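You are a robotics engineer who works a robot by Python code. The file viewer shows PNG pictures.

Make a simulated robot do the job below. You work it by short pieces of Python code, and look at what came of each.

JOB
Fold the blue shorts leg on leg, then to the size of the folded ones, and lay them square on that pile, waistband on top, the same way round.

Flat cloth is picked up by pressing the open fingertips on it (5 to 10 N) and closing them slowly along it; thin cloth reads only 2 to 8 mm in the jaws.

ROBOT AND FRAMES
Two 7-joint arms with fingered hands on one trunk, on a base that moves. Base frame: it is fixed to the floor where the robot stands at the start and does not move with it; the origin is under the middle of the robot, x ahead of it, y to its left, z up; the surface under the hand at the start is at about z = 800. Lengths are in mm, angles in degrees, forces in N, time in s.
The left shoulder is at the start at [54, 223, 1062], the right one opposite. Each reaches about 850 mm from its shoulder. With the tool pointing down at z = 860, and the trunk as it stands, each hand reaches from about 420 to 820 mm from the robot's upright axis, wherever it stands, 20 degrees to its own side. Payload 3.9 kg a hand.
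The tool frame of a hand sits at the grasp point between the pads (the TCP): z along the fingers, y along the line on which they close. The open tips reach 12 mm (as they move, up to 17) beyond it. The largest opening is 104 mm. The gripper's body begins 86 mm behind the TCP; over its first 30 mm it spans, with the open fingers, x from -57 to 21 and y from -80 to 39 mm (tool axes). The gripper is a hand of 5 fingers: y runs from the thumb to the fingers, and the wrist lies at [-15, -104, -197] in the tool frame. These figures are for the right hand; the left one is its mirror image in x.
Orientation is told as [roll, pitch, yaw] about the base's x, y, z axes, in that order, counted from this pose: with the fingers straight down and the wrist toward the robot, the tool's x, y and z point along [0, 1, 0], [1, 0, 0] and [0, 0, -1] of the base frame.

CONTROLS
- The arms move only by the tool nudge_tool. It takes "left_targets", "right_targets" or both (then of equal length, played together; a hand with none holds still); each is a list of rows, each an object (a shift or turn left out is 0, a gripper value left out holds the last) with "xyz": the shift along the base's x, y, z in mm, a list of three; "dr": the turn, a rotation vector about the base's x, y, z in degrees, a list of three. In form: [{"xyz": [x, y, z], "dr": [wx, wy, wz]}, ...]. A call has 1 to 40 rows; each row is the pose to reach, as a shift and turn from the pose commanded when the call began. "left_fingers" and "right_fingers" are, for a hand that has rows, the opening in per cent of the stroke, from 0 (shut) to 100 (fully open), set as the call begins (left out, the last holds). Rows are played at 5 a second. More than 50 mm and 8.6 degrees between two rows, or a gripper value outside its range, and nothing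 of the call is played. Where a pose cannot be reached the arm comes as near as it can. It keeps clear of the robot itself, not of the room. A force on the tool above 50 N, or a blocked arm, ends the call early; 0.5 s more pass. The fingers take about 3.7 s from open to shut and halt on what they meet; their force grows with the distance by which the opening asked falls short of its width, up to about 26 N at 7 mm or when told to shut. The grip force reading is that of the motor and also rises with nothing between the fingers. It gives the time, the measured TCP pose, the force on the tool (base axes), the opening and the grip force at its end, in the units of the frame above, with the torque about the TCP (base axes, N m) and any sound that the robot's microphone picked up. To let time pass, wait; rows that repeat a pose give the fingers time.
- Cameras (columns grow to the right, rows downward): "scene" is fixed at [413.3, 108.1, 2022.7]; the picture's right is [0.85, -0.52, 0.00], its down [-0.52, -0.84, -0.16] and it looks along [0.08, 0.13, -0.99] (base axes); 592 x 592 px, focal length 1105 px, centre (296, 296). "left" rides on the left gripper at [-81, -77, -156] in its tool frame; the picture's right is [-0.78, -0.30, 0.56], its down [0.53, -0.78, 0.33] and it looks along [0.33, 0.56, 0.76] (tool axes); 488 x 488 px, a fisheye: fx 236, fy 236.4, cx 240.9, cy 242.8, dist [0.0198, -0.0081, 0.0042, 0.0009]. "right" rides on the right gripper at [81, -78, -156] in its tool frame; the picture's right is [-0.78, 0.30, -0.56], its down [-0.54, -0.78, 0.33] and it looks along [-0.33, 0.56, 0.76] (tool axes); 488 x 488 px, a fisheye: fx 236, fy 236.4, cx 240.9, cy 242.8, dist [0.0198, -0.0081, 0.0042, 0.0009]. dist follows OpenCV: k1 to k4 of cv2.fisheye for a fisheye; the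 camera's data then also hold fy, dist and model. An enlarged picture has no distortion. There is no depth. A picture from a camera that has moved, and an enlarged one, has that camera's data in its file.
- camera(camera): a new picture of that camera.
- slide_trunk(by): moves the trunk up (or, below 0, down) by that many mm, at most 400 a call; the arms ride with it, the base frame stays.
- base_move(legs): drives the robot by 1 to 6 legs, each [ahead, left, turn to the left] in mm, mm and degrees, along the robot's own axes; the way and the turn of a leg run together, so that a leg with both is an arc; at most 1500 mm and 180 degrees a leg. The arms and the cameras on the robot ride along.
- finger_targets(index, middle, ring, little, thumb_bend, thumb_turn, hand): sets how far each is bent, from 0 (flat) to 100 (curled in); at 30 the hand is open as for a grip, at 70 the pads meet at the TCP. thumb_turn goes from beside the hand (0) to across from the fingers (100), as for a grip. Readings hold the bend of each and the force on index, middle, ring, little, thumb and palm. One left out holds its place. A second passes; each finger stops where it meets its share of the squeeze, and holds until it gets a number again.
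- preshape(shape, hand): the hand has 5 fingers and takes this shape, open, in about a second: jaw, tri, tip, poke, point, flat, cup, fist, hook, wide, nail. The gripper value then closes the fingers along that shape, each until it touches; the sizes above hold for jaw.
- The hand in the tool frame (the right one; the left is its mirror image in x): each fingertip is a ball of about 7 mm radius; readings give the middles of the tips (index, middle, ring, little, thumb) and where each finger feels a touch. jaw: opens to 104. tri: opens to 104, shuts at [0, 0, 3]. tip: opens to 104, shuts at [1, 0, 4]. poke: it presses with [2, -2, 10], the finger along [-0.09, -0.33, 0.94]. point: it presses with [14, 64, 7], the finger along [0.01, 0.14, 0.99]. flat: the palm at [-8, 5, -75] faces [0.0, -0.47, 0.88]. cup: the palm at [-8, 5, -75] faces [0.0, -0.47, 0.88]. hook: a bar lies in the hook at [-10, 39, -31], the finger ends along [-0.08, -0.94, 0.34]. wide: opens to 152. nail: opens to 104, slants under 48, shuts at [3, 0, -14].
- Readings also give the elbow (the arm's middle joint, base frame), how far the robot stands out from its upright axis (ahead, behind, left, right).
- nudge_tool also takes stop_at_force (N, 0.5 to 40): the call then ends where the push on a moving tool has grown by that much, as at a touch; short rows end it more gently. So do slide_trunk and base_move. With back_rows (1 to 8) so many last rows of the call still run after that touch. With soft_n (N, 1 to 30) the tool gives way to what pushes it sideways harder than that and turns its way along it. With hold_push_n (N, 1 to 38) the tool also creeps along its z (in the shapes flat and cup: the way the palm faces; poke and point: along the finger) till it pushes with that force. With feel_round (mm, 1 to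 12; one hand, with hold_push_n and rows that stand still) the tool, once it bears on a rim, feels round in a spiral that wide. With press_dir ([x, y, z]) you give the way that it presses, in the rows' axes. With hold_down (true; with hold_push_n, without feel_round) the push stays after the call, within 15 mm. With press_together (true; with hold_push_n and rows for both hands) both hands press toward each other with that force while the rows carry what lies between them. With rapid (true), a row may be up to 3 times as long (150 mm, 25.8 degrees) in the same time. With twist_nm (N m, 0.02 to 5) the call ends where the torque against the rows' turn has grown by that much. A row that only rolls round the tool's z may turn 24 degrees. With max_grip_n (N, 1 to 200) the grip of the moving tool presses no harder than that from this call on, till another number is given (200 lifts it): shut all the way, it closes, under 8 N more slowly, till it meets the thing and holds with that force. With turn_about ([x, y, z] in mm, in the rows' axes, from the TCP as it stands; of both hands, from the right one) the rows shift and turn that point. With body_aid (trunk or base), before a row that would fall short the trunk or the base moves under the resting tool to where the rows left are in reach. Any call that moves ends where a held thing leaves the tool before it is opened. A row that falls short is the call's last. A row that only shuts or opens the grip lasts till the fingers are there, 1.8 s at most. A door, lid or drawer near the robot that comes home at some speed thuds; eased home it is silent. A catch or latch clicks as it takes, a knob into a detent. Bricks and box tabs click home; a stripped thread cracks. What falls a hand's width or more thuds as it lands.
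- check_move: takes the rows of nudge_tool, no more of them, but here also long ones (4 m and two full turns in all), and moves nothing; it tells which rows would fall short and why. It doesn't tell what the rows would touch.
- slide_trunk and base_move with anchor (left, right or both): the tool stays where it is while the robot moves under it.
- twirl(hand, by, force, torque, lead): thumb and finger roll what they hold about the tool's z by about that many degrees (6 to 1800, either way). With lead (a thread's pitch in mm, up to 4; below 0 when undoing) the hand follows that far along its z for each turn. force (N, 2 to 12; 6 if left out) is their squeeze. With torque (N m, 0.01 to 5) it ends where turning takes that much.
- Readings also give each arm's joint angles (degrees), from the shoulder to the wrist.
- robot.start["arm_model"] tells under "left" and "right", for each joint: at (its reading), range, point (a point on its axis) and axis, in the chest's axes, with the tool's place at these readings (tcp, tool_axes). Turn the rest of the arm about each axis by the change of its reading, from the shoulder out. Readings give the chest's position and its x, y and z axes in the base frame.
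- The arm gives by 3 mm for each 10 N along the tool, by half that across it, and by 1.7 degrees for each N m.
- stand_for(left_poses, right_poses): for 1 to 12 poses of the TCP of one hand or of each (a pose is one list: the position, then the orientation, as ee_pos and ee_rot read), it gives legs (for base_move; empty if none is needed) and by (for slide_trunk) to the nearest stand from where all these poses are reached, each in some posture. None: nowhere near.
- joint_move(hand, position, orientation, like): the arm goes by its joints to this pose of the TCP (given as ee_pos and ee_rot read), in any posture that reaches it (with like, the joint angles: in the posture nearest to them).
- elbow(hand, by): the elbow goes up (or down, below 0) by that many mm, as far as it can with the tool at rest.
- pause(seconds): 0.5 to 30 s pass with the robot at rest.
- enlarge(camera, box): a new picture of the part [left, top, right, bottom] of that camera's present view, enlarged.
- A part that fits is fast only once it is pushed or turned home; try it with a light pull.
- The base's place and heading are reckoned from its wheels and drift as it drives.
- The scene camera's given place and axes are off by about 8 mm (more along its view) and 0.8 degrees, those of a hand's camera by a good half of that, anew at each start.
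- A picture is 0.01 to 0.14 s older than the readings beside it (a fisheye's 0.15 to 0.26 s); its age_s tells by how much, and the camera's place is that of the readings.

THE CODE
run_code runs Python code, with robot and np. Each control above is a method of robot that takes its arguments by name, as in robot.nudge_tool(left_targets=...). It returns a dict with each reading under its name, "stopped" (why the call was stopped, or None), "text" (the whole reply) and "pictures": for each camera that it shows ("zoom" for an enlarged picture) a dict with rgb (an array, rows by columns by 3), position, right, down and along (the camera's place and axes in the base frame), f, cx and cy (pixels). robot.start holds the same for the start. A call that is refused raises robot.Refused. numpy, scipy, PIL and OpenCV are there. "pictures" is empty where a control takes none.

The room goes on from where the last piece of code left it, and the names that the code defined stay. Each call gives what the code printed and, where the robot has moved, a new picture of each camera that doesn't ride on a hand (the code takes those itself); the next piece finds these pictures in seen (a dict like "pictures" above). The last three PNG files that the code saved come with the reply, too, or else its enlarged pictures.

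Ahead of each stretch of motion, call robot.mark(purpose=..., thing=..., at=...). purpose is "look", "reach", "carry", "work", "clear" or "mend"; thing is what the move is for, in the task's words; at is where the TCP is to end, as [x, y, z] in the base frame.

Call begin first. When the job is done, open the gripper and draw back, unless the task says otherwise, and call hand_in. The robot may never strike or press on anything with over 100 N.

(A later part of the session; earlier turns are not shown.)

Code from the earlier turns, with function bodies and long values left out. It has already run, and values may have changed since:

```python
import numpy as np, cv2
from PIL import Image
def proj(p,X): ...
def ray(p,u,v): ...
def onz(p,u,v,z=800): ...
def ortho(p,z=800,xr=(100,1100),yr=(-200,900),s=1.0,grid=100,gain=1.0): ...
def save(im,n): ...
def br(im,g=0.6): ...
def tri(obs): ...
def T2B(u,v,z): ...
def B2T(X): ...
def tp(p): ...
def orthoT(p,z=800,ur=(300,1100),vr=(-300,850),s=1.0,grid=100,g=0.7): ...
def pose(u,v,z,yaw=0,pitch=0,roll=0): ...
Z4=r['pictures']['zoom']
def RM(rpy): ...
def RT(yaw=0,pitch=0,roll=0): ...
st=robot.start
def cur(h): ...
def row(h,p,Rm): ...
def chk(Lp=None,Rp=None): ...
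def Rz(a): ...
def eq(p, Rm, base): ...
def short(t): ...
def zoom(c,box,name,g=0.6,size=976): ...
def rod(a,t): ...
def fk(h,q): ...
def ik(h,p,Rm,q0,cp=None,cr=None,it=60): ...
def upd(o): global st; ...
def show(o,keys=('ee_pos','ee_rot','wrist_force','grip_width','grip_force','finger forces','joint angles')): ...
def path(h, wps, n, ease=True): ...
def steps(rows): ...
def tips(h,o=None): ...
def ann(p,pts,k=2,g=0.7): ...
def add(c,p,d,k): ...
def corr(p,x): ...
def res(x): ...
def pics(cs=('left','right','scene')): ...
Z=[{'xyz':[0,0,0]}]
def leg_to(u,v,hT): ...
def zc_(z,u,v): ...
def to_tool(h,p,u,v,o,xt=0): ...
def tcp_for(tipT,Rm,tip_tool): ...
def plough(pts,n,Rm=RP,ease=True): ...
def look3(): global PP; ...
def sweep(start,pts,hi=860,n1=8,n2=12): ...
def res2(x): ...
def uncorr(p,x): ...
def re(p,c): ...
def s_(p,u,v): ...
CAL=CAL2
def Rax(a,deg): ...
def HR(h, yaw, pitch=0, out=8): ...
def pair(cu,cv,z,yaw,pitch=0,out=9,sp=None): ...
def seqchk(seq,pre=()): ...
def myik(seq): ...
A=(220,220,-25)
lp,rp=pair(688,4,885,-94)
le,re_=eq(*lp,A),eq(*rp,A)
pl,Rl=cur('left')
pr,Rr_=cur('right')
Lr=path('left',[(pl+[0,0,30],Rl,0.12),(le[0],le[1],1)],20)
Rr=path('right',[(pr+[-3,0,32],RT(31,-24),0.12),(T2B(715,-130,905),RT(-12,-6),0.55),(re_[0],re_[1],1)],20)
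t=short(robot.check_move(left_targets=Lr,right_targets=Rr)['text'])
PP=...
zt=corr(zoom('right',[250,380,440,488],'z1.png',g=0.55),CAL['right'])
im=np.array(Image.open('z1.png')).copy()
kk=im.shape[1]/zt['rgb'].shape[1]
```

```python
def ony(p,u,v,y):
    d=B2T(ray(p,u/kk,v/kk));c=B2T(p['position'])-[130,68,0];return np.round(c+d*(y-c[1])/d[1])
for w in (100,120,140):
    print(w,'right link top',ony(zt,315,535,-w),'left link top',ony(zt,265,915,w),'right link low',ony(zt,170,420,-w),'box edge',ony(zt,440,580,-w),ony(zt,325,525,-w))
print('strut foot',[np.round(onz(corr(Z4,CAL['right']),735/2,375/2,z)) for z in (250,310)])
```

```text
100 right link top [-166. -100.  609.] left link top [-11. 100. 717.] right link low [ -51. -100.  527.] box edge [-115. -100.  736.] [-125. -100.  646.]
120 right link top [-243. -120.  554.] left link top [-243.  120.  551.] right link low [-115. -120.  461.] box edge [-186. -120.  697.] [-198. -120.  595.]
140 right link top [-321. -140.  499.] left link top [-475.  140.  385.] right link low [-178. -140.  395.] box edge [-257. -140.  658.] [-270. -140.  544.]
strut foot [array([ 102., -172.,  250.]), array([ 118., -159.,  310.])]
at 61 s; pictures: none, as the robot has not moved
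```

```python
lg=leg_to(*A);print(lg)
o=upd(robot.base_move(legs=[lg]));show(o);print(o['stands out'])
PP=pics()
for h in ('left','right'):
    t=tips(h);g=t.copy();g[:,2]=807
    save(ann(PP[h],np.vstack([t,g[[0,1,2,4]]]),g=0.55),h+'.png')
im=np.vstack([orthoT(PP[c],z=806,ur=(500,900),vr=(-250,330),s=1.6,grid=50,g=0.5) for c in ('right','left')]);save(im,'a.png')
```

```text
[55.710390382758256, 168.89279360806117, -25.0]
t 63.1 stopped None base [152.9, 270.2, -8.9]
  left T [784.8   3.8 883.3] ee_rot=[-9.0, -0.2, -77.9] wrist_force=[0.4, 0.3, -0.1] grip_width=84.7 grip_force=0.0 finger forces=[0.0, 0.1, 0.0, 0.1, 0.0, 0.0] joint angles=[89.0, 21.7, -67.4, 65.1, 98.2, -73.8, -27.0] elbowT [ 690.  365. 1016.]
  right T [594.9  14.3 883.3] ee_rot=[8.6, -0.1, -77.9] wrist_force=[0.1, -0.3, -0.2] grip_width=83.8 grip_force=0.0 finger forces=[0.1, 0.1, 0.0, 0.1, 0.1, 0.1] joint angles=[124.5, 4.4, -110.6, 109.7, -86.1, 100.0, -9.7] elbowT [ 447. -135. 1197.]
[680.0, 420.0, 410.0, 300.0]
at 63 s; pictures: scene, left.png, right.png, a.png
```

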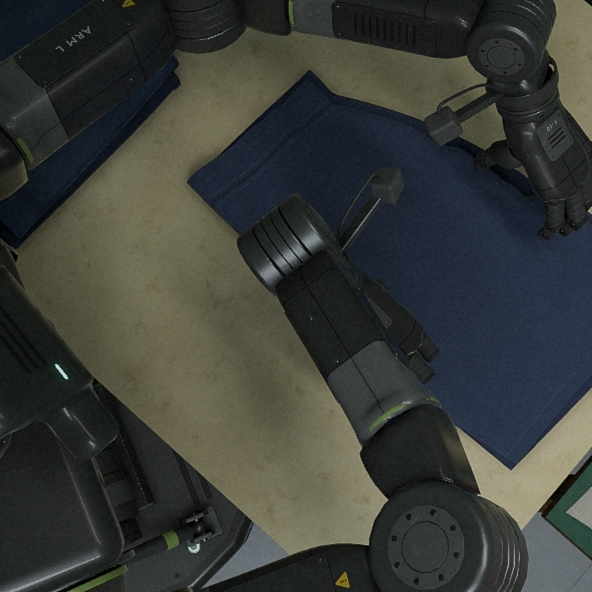

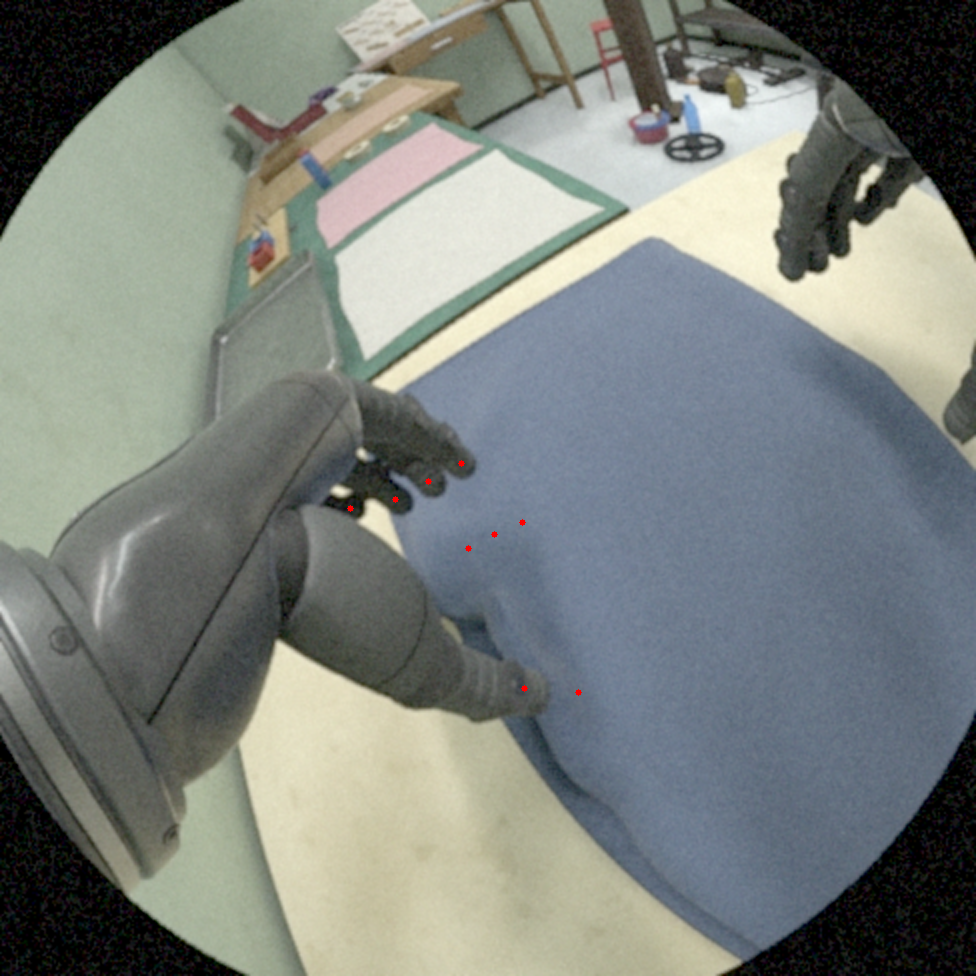

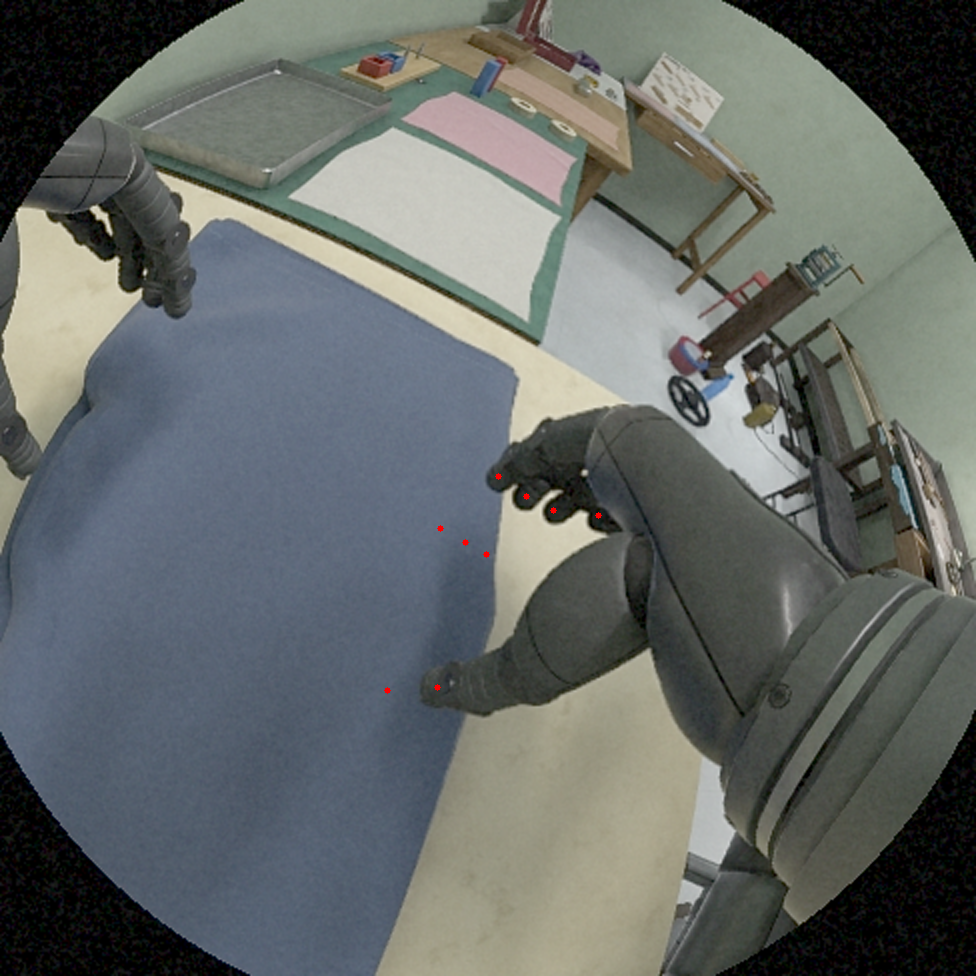

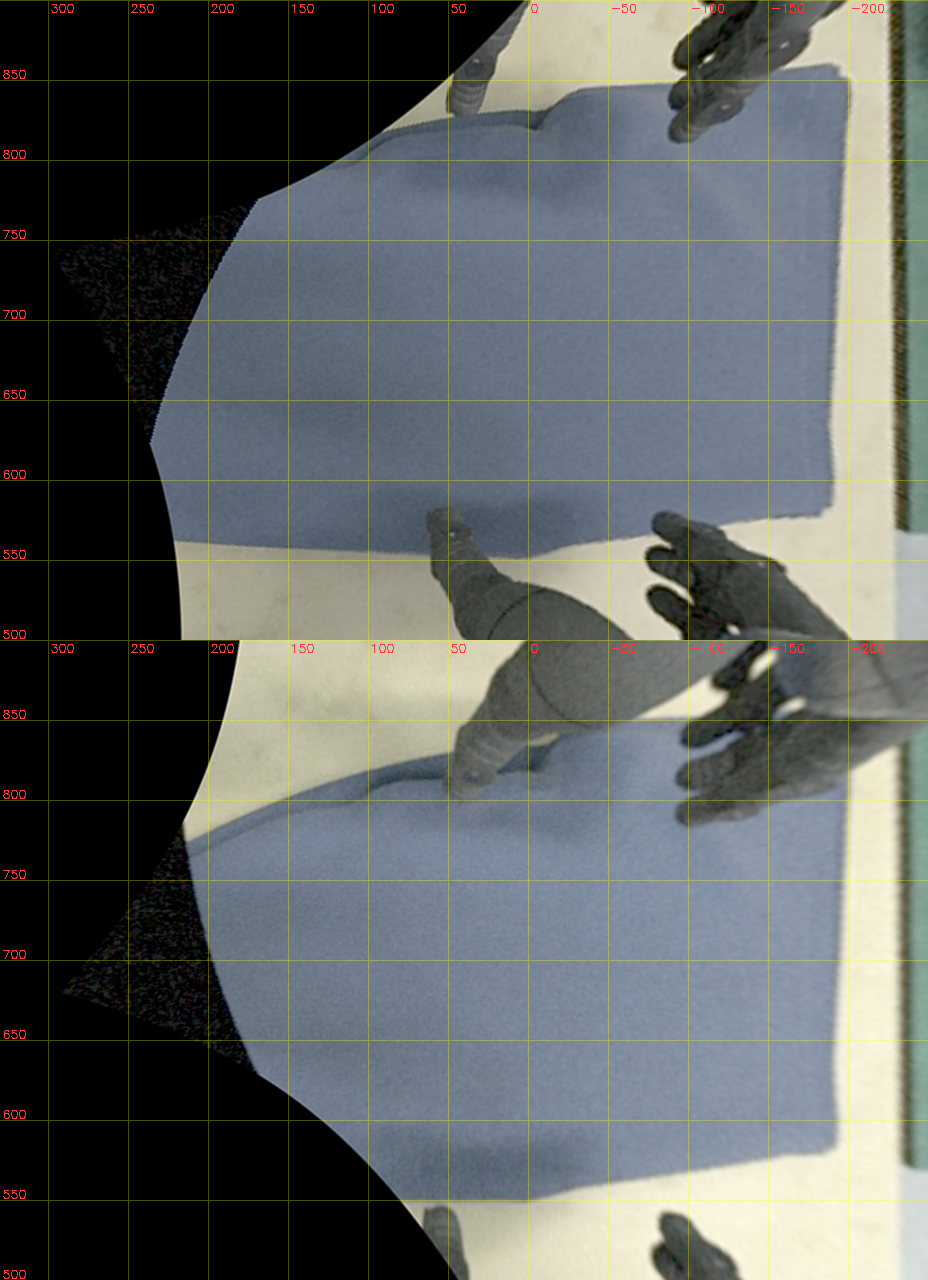

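```python
zz=zoom('left',[180,220,400,488],'z1.png',g=0.5)
zz=zoom('right',[0,90,170,340],'z2.png',g=0.5)
```

```text
at 63 s; pictures: z1.png, z2.png
```

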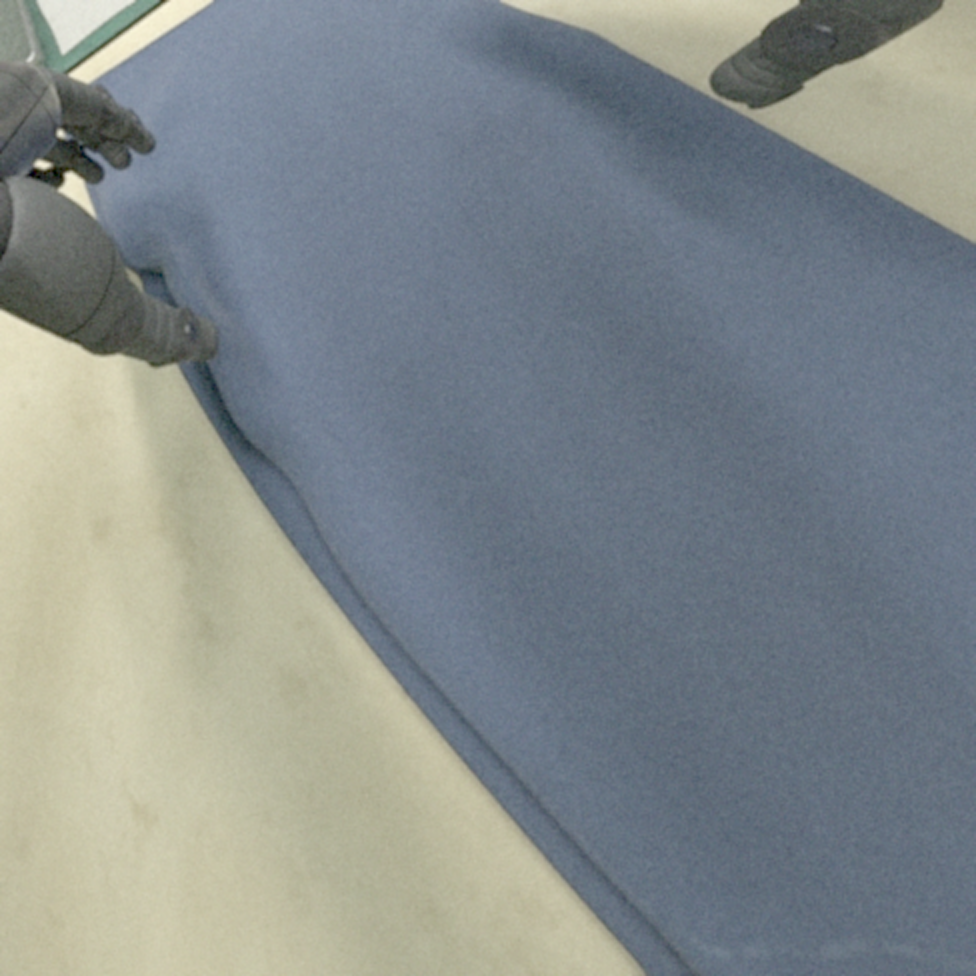

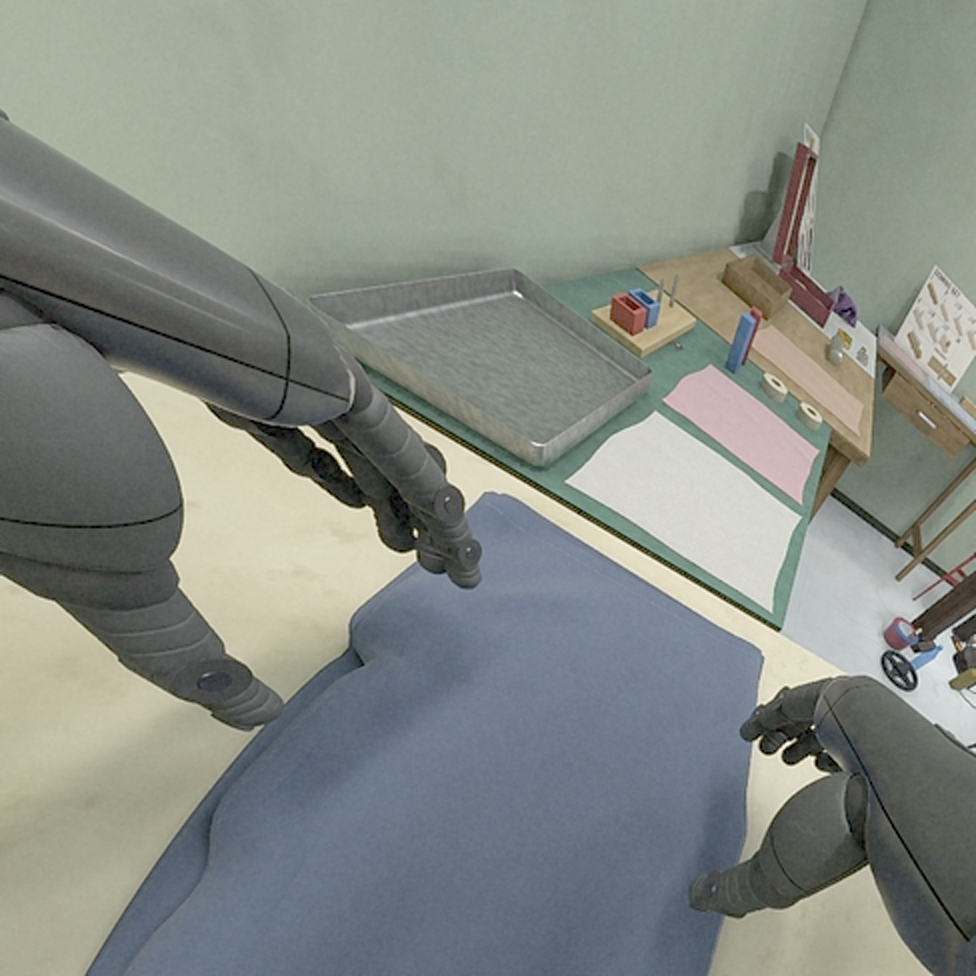

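```python
SP=185
lp,rp=pair(689,12,825,-94,-1.3)
print(B2T(lp[0]),B2T(rp[0]))
Lr=path('left',[lp],5);Rr=path('right',[rp],5)
t=short(robot.check_move(left_targets=Lr,right_targets=Rr)['text']);print(t)
if 'every' in t:
    o=upd(robot.nudge_tool(left_targets=Lr,right_targets=Rr));show(o)
    o=upd(robot.nudge_tool(left_targets=Z*7,right_targets=Z*7,hold_push_n=8,press_dir=[0,0,-1]));show(o)
    print(o['left_ft_torque'],o['right_ft_torque'])
    print(np.round([B2T(x) for x in tips('left')],1),np.round([B2T(x) for x in tips('right')],1))
    PP=pics()
    for h in ('left','right'): save(ann(PP[h],tips(h),g=0.55),h+'.png')
```

```text
[781.27467465   5.54752618 825.        ] [596.72532535  18.45247382 825.        ]
every row is in reach
t 64.7 stopped None base [152.9, 270.3, -8.9]
  left T [781.3   5.6 825. ] ee_rot=[-8.8, -1.3, -78.0] wrist_force=[0.3, 0.3, 0.1] grip_width=84.7 grip_force=0.1 finger forces=[0.0, 0.0, 0.1, 0.0, 0.0, 0.0] joint angles=[82.5, 22.7, -67.5, 66.7, 95.7, -68.6, -29.9] elbowT [685. 374. 981.]
  right T [595.8  18.3 824.9] ee_rot=[9.0, -1.4, -78.0] wrist_force=[0.2, -0.4, 0.1] grip_width=83.8 grip_force=0.1 finger forces=[0.0, 0.0, 0.0, 0.1, 0.1, 0.1] joint angles=[118.2, 0.4, -115.9, 108.4, -91.7, 97.3, -4.9] elbowT [ 469. -121. 1162.]
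t 66.7 stopped None base [152.9, 270.3, -8.9]
  left T [781.1   5.  815.3] ee_rot=[-8.5, -1.6, -78.0] wrist_force=[0.2, 1.3, 8.0] grip_width=81.8 grip_force=0.0 finger forces=[0.0, 0.0, 0.0, 0.1, 0.1, 0.0] joint angles=[81.4, 22.5, -67.4, 66.1, 95.3, -67.7, -31.0] elbowT [682. 373. 976.]
  right T [596.2  18.2 815.1] ee_rot=[9.1, -1.4, -77.9] wrist_force=[-0.2, -0.1, 8.2] grip_width=82.6 grip_force=0.1 finger forces=[0.1, 0.0, 0.0, 0.1, 0.0, 0.0] joint angles=[117.0, 0.0, -116.9, 107.8, -92.9, 96.7, -4.7] elbowT [ 471. -120. 1155.]
[-0.05, -0.05, -0.03] [0.01, 0.08, 0.04]
[[770.9 -42.1 812.9]
 [788.5 -45.  811.5]
 [804.7 -46.2 813.4]
 [822.9 -46.4 825.1]
 [783.9  55.6 810.5]] [[599.5 -31.2 813.5]
 [582.2 -30.  810.8]
 [567.1 -28.6 812.4]
 [549.8 -27.8 825.3]
 [600.1  67.1 811.1]]
at 67 s; pictures: scene, left.png, right.png
```

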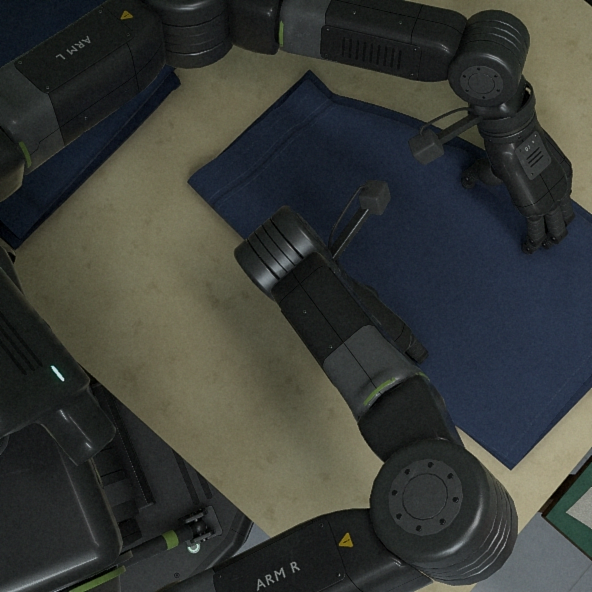

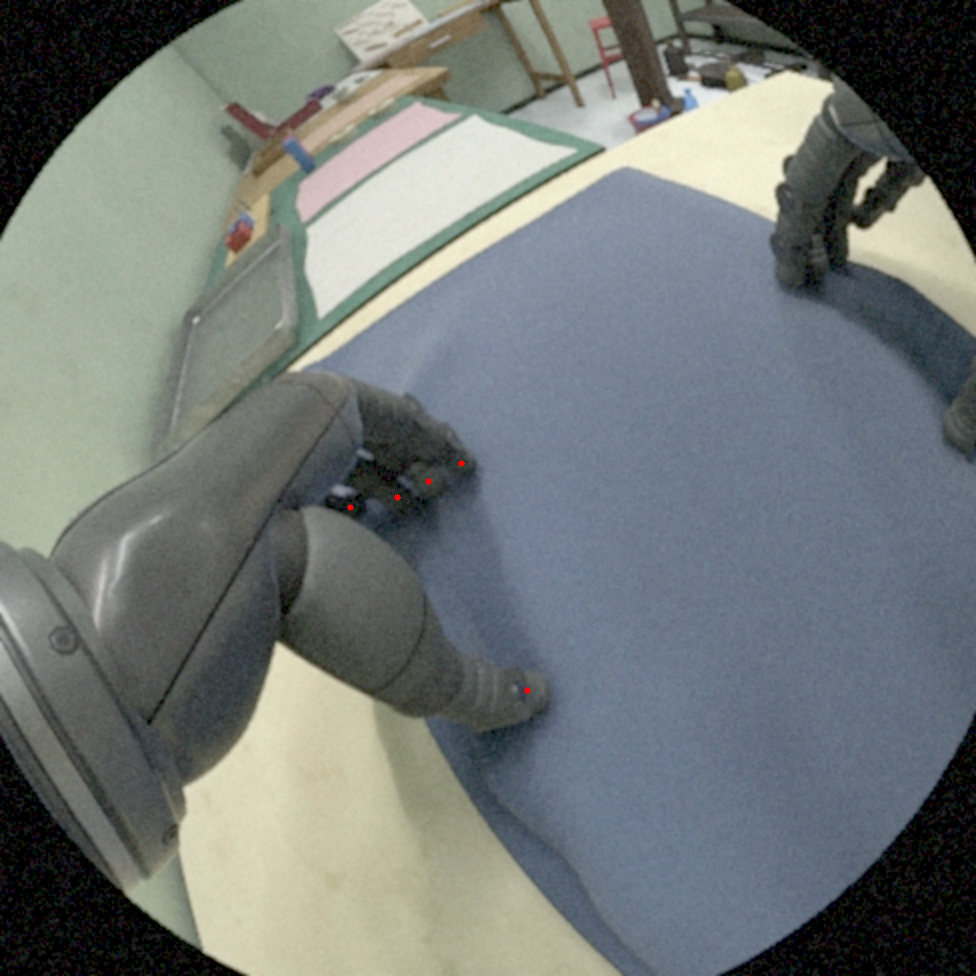

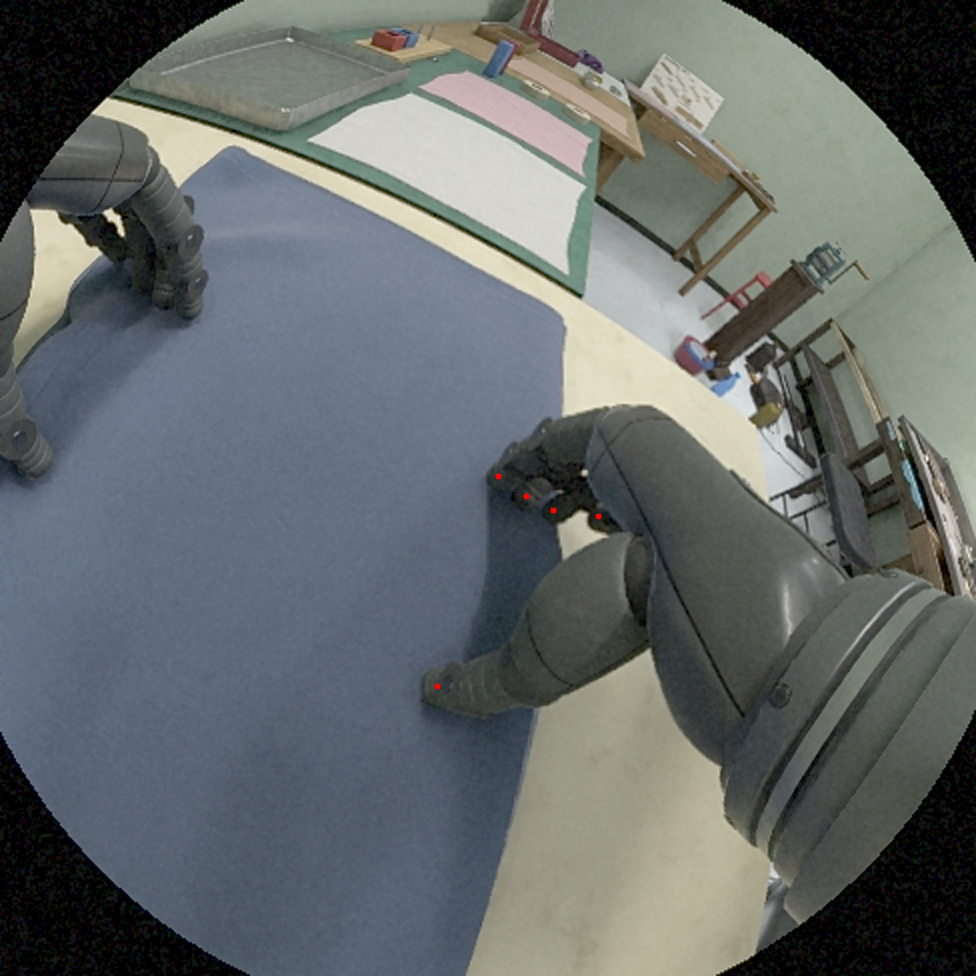

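```python
robot.mark(purpose='work',thing='pinch the blue shorts on the cross fold line',at=st['right_ee_pos'])
o=upd(robot.nudge_tool(left_targets=Z*16,right_targets=Z*16,left_fingers=0,right_fingers=0,hold_push_n=8,press_dir=[0,0,-1],max_grip_n=18));show(o)
print(o['left_fingertips'],o['right_fingertips'])
PP=pics()
for h in ('left','right'): save(ann(PP[h],tips(h),g=0.55),h+'.png')
save(orthoT(PP['scene'],z=808,ur=(500,900),vr=(-230,330),s=2,grid=50,g=0.5),'a.png')
```

```text
t 74.2 stopped None base [152.9, 270.3, -8.9]
  left T [780.4   4.9 816.5] ee_rot=[-8.7, -1.4, -78.0] wrist_force=[-0.6, -0.5, 7.8] grip_width=2.3 grip_force=17.9 finger forces=[0.1, 0.0, 0.1, 0.0, 0.1, 0.1] joint angles=[81.5, 22.4, -67.3, 66.0, 95.4, -68.0, -30.8] elbowT [683. 373. 976.]
  right T [596.6  18.4 815.7] ee_rot=[9.1, -1.4, -77.9] wrist_force=[0.1, -0.3, 8.2] grip_width=1.2 grip_force=17.8 finger forces=[0.0, 0.1, 0.0, 0.0, 0.0, 0.0] joint angles=[117.0, 0.0, -116.8, 107.7, -92.8, 96.8, -4.7] elbowT [ 471. -120. 1155.]
[[-5.2, -3.8, 1.7], [10.8, -1.5, 3.7], [26.7, -1.4, -0.3], [42.4, 40.0, -12.6], [-2.5, -23.8, 1.7]] [[5.1, 1.1, 4.2], [-11.0, 5.2, 3.5], [-26.6, -0.9, 0.0], [-42.0, 1.8, -11.9], [1.3, -17.8, 3.0]]
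at 74 s; pictures: scene, left.png, right.png, a.png
```

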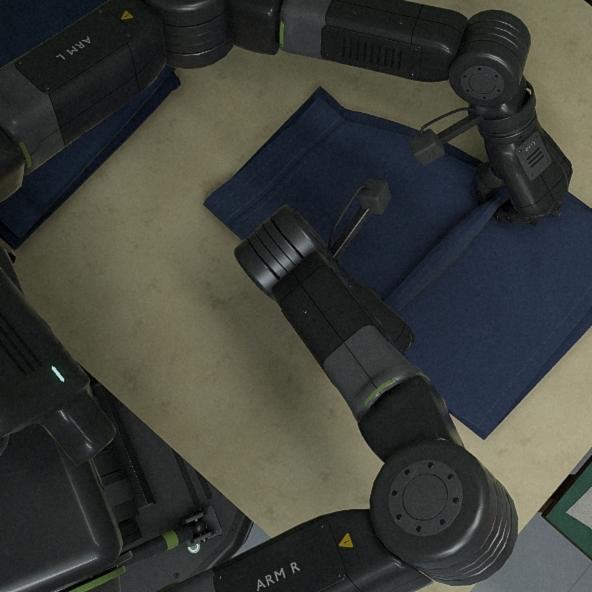

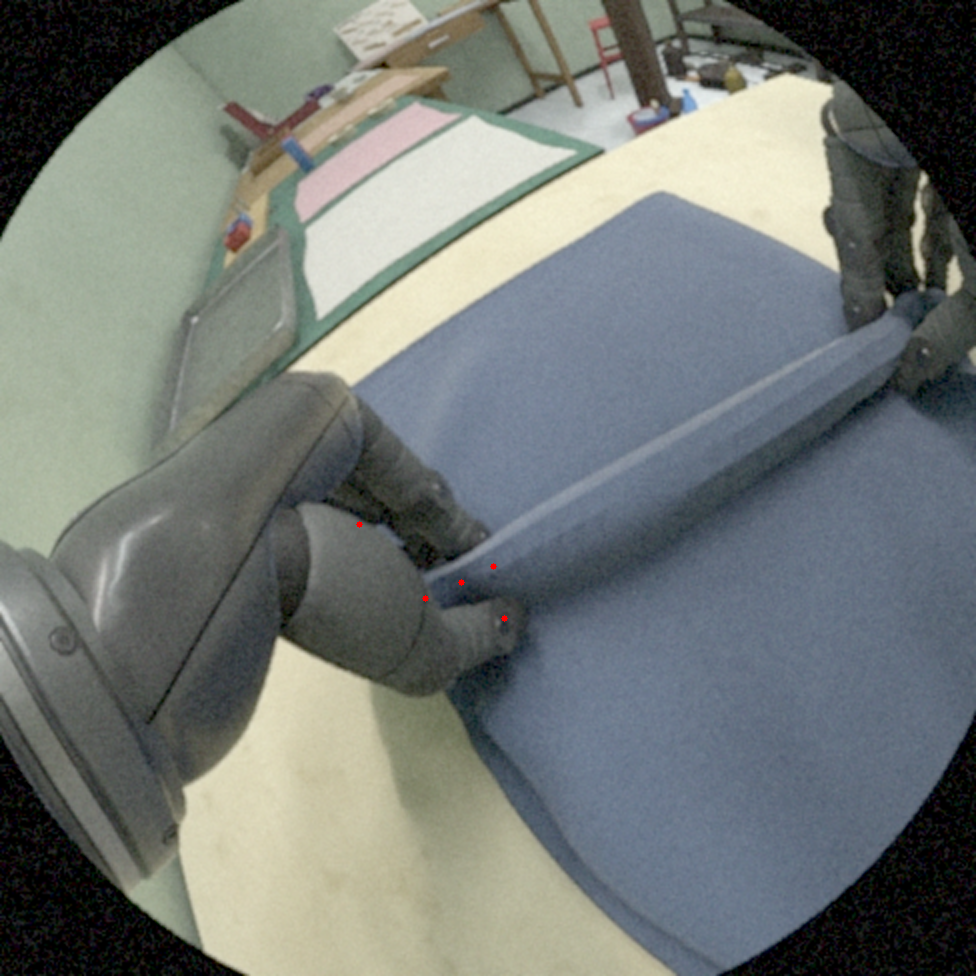

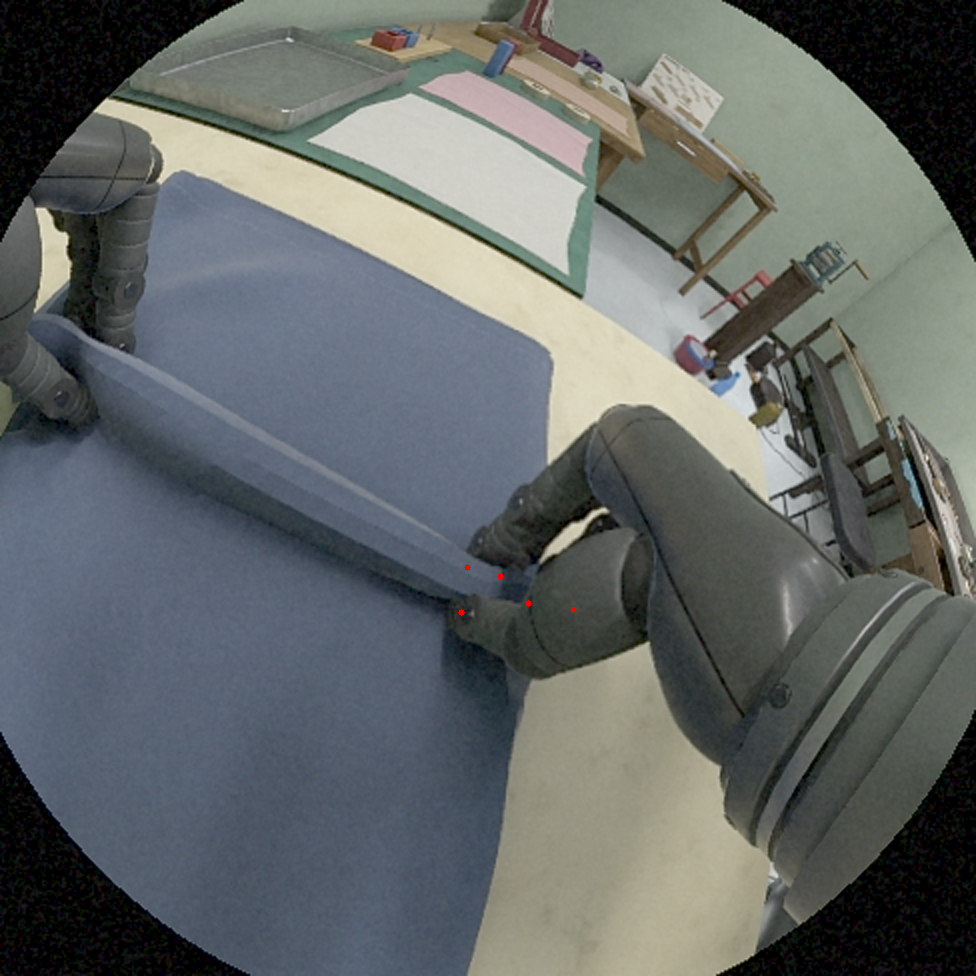

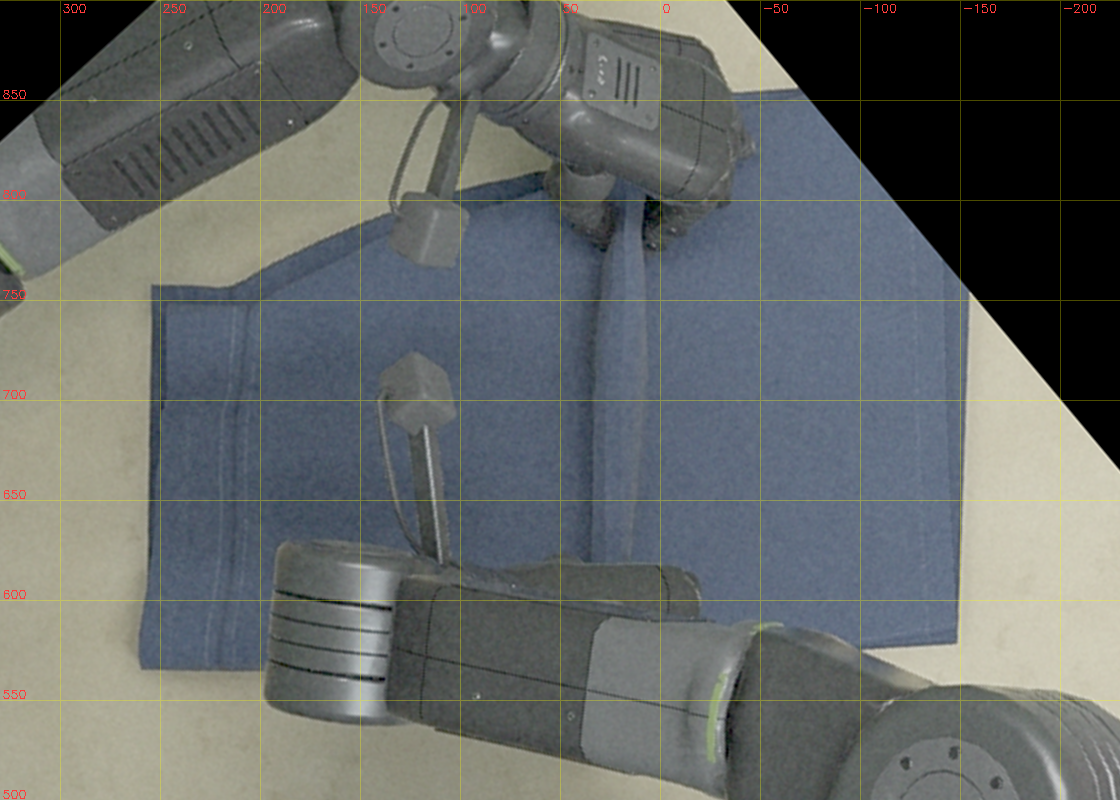

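```python
G={h:cur(h) for h in ('left','right')}
PIN={'left':np.array([0,-13,2.]),'right':np.array([0,-8,3.])}
pin={h:G[h][0]+G[h][1]@PIN[h] for h in G}
C0=(pin['left']+pin['right'])/2;dl=B2T(pin['left']-pin['right']);Y0=np.degrees(np.arctan2(dl[1],dl[0]))-90
print(B2T(C0),dl,Y0)
def grip_pair(cu,cv,z,yaw,pitch=0):
    # rigid move of both pinches: middle of the pinch line at (cu,cv,z), line turned to yaw, pitched about the line
    Q=Rz(yaw+16)@Rax([0,1,0],pitch)@Rz(-(Y0+16))
    return [(T2B(cu,cv,z)+Q@(G[h][0]-C0),Q@G[h][1]) for h in ('left','right')]
def pair_rows(wps,n,ease=True,start=None):
    # wps: [(cu,cv,z,yaw,pitch,k)], interpolated as one rigid body from 'start'
    from scipy.interpolate import PchipInterpolator
    W=np.array([list(start)+[0]]+[list(w) for w in wps],float)
    t=np.arange(1,n+1)/n
    if ease: t=0.4*t+0.6*(3*t**2-2*t**3)
    X=PchipInterpolator(W[:,5],W[:,:5])(np.clip(t,0,1))
    ps=[grip_pair(*x) for x in X]
    return [row('left',*p[0]) for p in ps],[row('right',*p[1]) for p in ps]
def pair_now():
    pl_,pr_=[cur(h)[0]+cur(h)[1]@PIN[h] for h in ('left','right')]
    c=B2T((pl_+pr_)/2);d=B2T(pl_-pr_);yaw=np.degrees(np.arctan2(d[1],d[0]))-90
    Q=Rz(-(yaw+16))@cur('right')[1]@G['right'][1].T@Rz(Y0+16)
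    return [c[0],c[1],c[2],yaw,np.degrees(np.arctan2(Q[0,2],Q[2,2]))]
s0=pair_now();print(np.round(s0,1))
Lr,Rr=pair_rows([(s0[0],s0[1],955,s0[3],0,1)],9,start=s0)
t=short(robot.check_move(left_targets=Lr,right_targets=Rr)['text']);print(steps(Lr),t)
if 'every' in t:
    robot.mark(purpose='work',thing='fold the blue shorts to the size of the folded ones by lifting them on the fold line',at=[float(a) for a in grip_pair(s0[0],s0[1],1085,s0[3])[1][0]])
    o=upd(robot.nudge_tool(left_targets=Lr,right_targets=Rr));show(o)
    print(o['left_fingertips'],o['right_fingertips'])
    PP=pics()
    for h in ('left','right'): save(ann(PP[h],tips(h),g=0.55),h+'.png')
```

```text
[689.28319068  22.03677207 813.37458474] [183.39213481  -8.42264696   1.66279865] -92.62957433162117
[689.3  22.  813.4 -92.6  -0. ]
(np.float64(20.4), np.float64(0.0)) every row is in reach
t 76.5 stopped None base [152.9, 270.3, -8.9]
  left T [780.3   4.8 953.4] ee_rot=[-9.0, -1.2, -78.0] wrist_force=[-1.5, -0.7, -1.1] grip_width=2.0 grip_force=17.9 finger forces=[0.1, 0.1, 0.0, 0.0, 0.1, 0.0] joint angles=[94.7, 21.3, -64.2, 65.0, 99.9, -79.2, -23.8] elbowT [ 693.  362. 1047.]
  right T [596.2  17.7 954.1] ee_rot=[9.0, -1.4, -78.0] wrist_force=[2.0, 0.4, -1.0] grip_width=0.6 grip_force=18.1 finger forces=[0.0, 0.0, 0.1, 0.0, 0.0, 0.0] joint angles=[134.0, 4.4, -107.4, 106.9, -78.2, 103.0, -15.6] elbowT [ 423. -123. 1245.]
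[[-5.6, -2.9, 1.4], [10.8, -1.5, 3.7], [26.7, -1.4, -0.3], [42.4, 40.0, -12.6], [-1.5, -20.6, 2.4]] [[5.1, 1.1, 4.2], [-11.2, 4.6, 3.0], [-27.0, -1.5, 0.3], [-42.0, 1.8, -11.9], [1.4, -17.8, 3.4]]
at 77 s; pictures: scene, left.png, right.png
```

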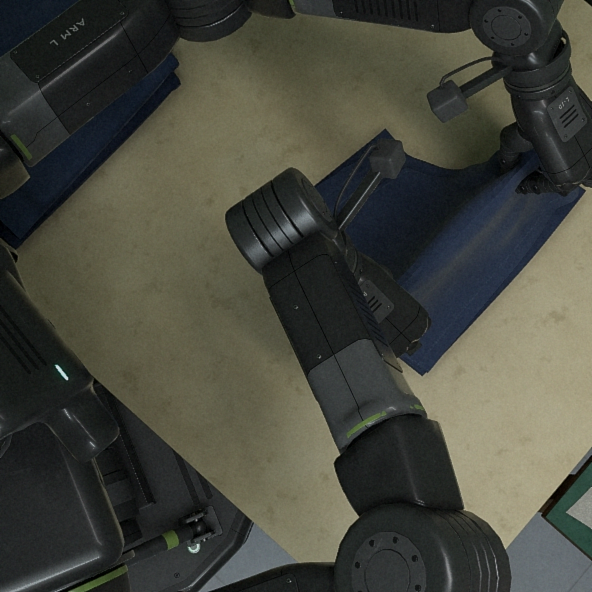

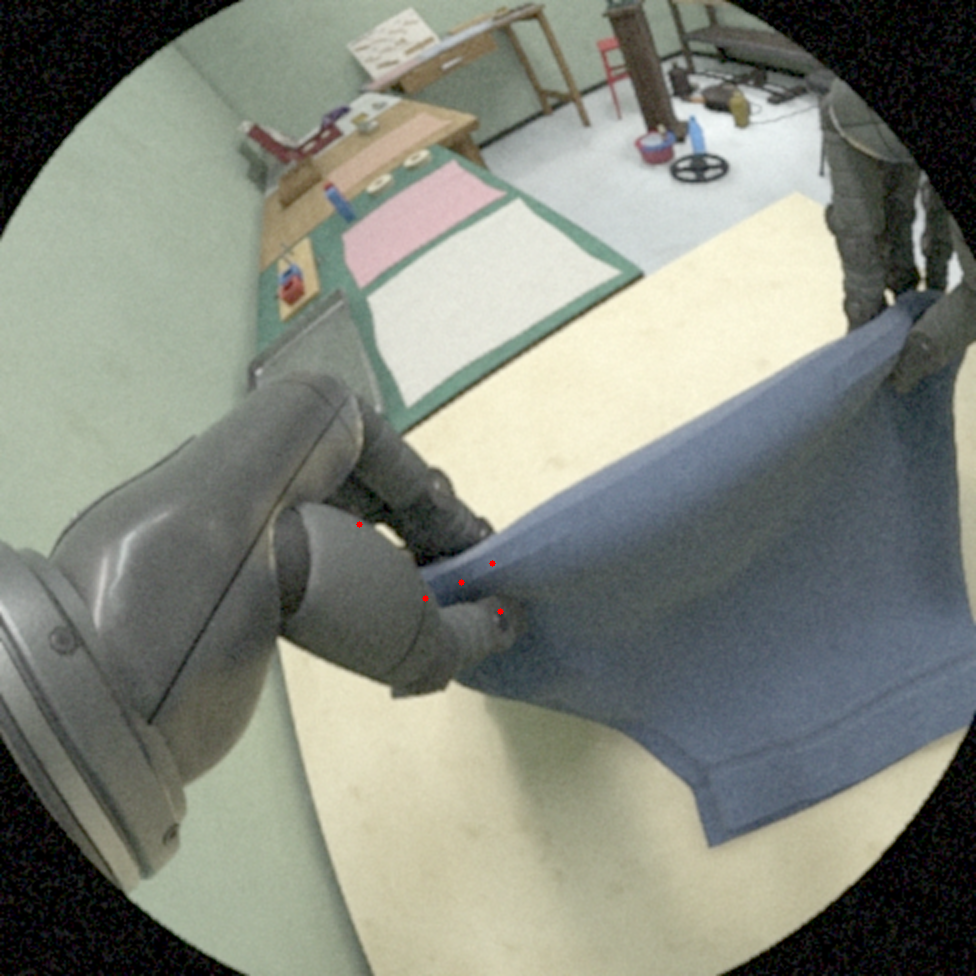

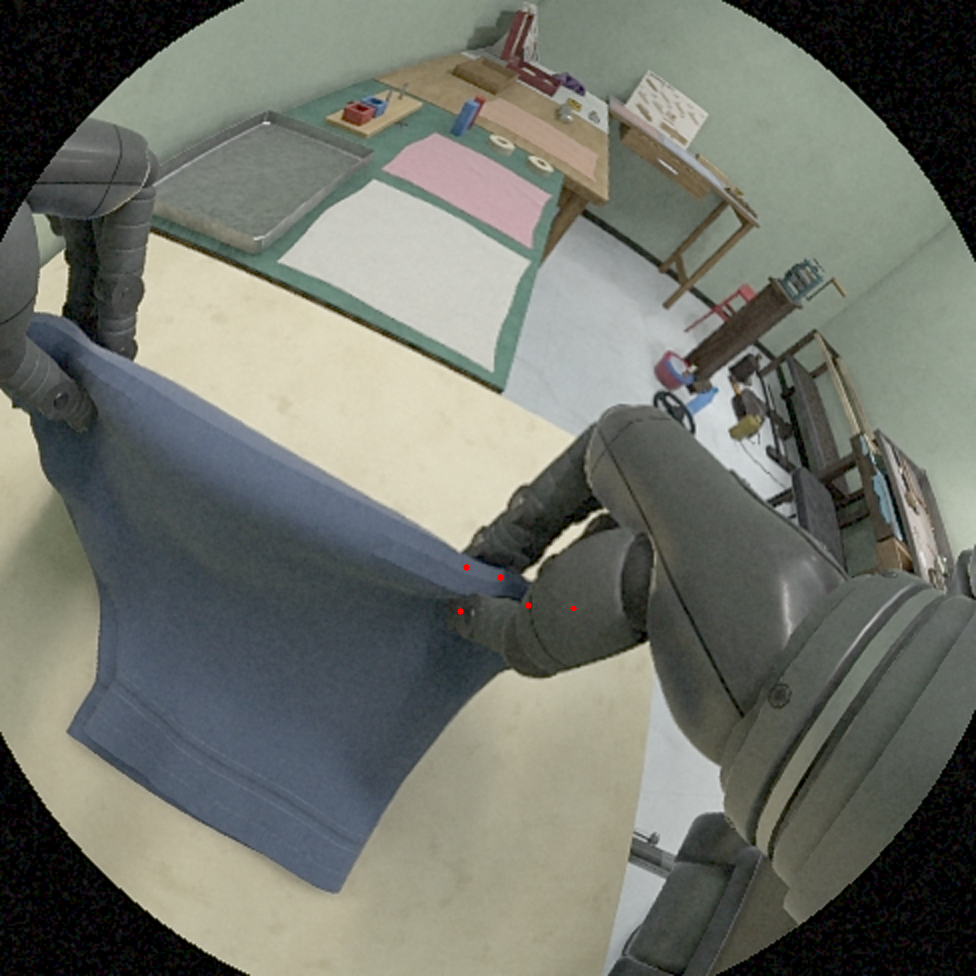

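```python
B=(210,120,29)
def baseT():
    x,y,h=st['robot x, y, heading'];b=B2T([x,y,0]);return b[0],b[1],h-16
def pre_ride(cu,cv,yaw,Bn):
    a=baseT();d=Rz(a[2]-Bn[2])@np.array([cu-Bn[0],cv-Bn[1],0]);return a[0]+d[0],a[1]+d[1],yaw+a[2]-Bn[2]
cu,cv,yw=pre_ride(415,512,0,B);print(baseT(),cu,cv,yw)
s0=pair_now()
Lr,Rr=pair_rows([(680,34,1068,-91,2,0.33),(662,150,1092,-74,9,0.66),(cu,cv,1092,yw,14,1)],20,start=s0)
t=short(robot.check_move(left_targets=Lr,right_targets=Rr)['text']);print(steps(Lr),steps(Rr),t)
if 'every' in t:
    robot.mark(purpose='carry',thing='folded blue shorts to the pile',at=[float(a) for a in grip_pair(638,516,845,0,30)[1][0]])
    o=upd(robot.nudge_tool(left_targets=Lr,right_targets=Rr));show(o)
    print(o['left_fingertips'],o['right_fingertips'],o['stands out'])
    PP=pics()
    for h in ('left','right'): save(ann(PP[h],tips(h),g=0.55),h+'.png')
    a=baseT();e=Rz(-a[2])@(B2T(o['left_elbow'])-[a[0],a[1],0]);print('elbow robot frame',e)
    for s in np.linspace(0,1,6): print(round(s,1),np.round(a[1]+s*(B[1]-a[1])+(Rz(a[2]+s*(B[2]-a[2]))@e)[1]))
```

```text
(np.float64(221.48169058630384), np.float64(217.68408470770845), -24.9) 658.9989783317669 283.0111305911223 -53.9
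(np.float64(35.7), np.float64(4.5)) (np.float64(22.3), np.float64(4.5)) every row is in reach
t 81.2 stopped None base [152.9, 270.3, -8.9]
  left T [ 741.8  326.6 1091.8] ee_rot=[-9.2, 12.6, -39.3] wrist_force=[0.2, -1.4, -1.5] grip_width=2.0 grip_force=17.7 finger forces=[0.1, 0.0, 0.1, 0.0, 0.0, 0.0] joint angles=[110.3, 63.8, -58.1, 97.0, 106.4, -105.3, 14.8] elbowT [ 628.  595. 1103.]
  right T [ 589.8  223.5 1091.8] ee_rot=[9.0, 12.9, -39.1] wrist_force=[0.7, 0.7, -1.0] grip_width=0.0 grip_force=18.2 finger forces=[0.1, 0.1, 0.0, 0.1, 0.0, 0.0] joint angles=[146.4, -7.6, -87.2, 87.5, -67.0, 96.1, -51.3] elbowT [ 402.  -38. 1299.]
[[-5.6, -2.9, 1.4], [10.8, -1.5, 3.7], [26.7, -1.4, -0.3], [42.4, 40.0, -12.6], [-1.2, -20.7, 1.4]] [[5.4, 1.9, 4.5], [-11.3, 3.0, 1.7], [-27.0, -1.5, 0.3], [-42.0, 1.8, -11.9], [1.4, -16.6, 3.2]] [500.0, 420.0, 590.0, 280.0]
elbow robot frame [ 210.20225709  513.40190019 1103.        ]
0.0 595.0
0.2 645.0
0.4 679.0
0.6 695.0
0.8 693.0
1.0 671.0
at 81 s; pictures: scene, left.png, right.png
```

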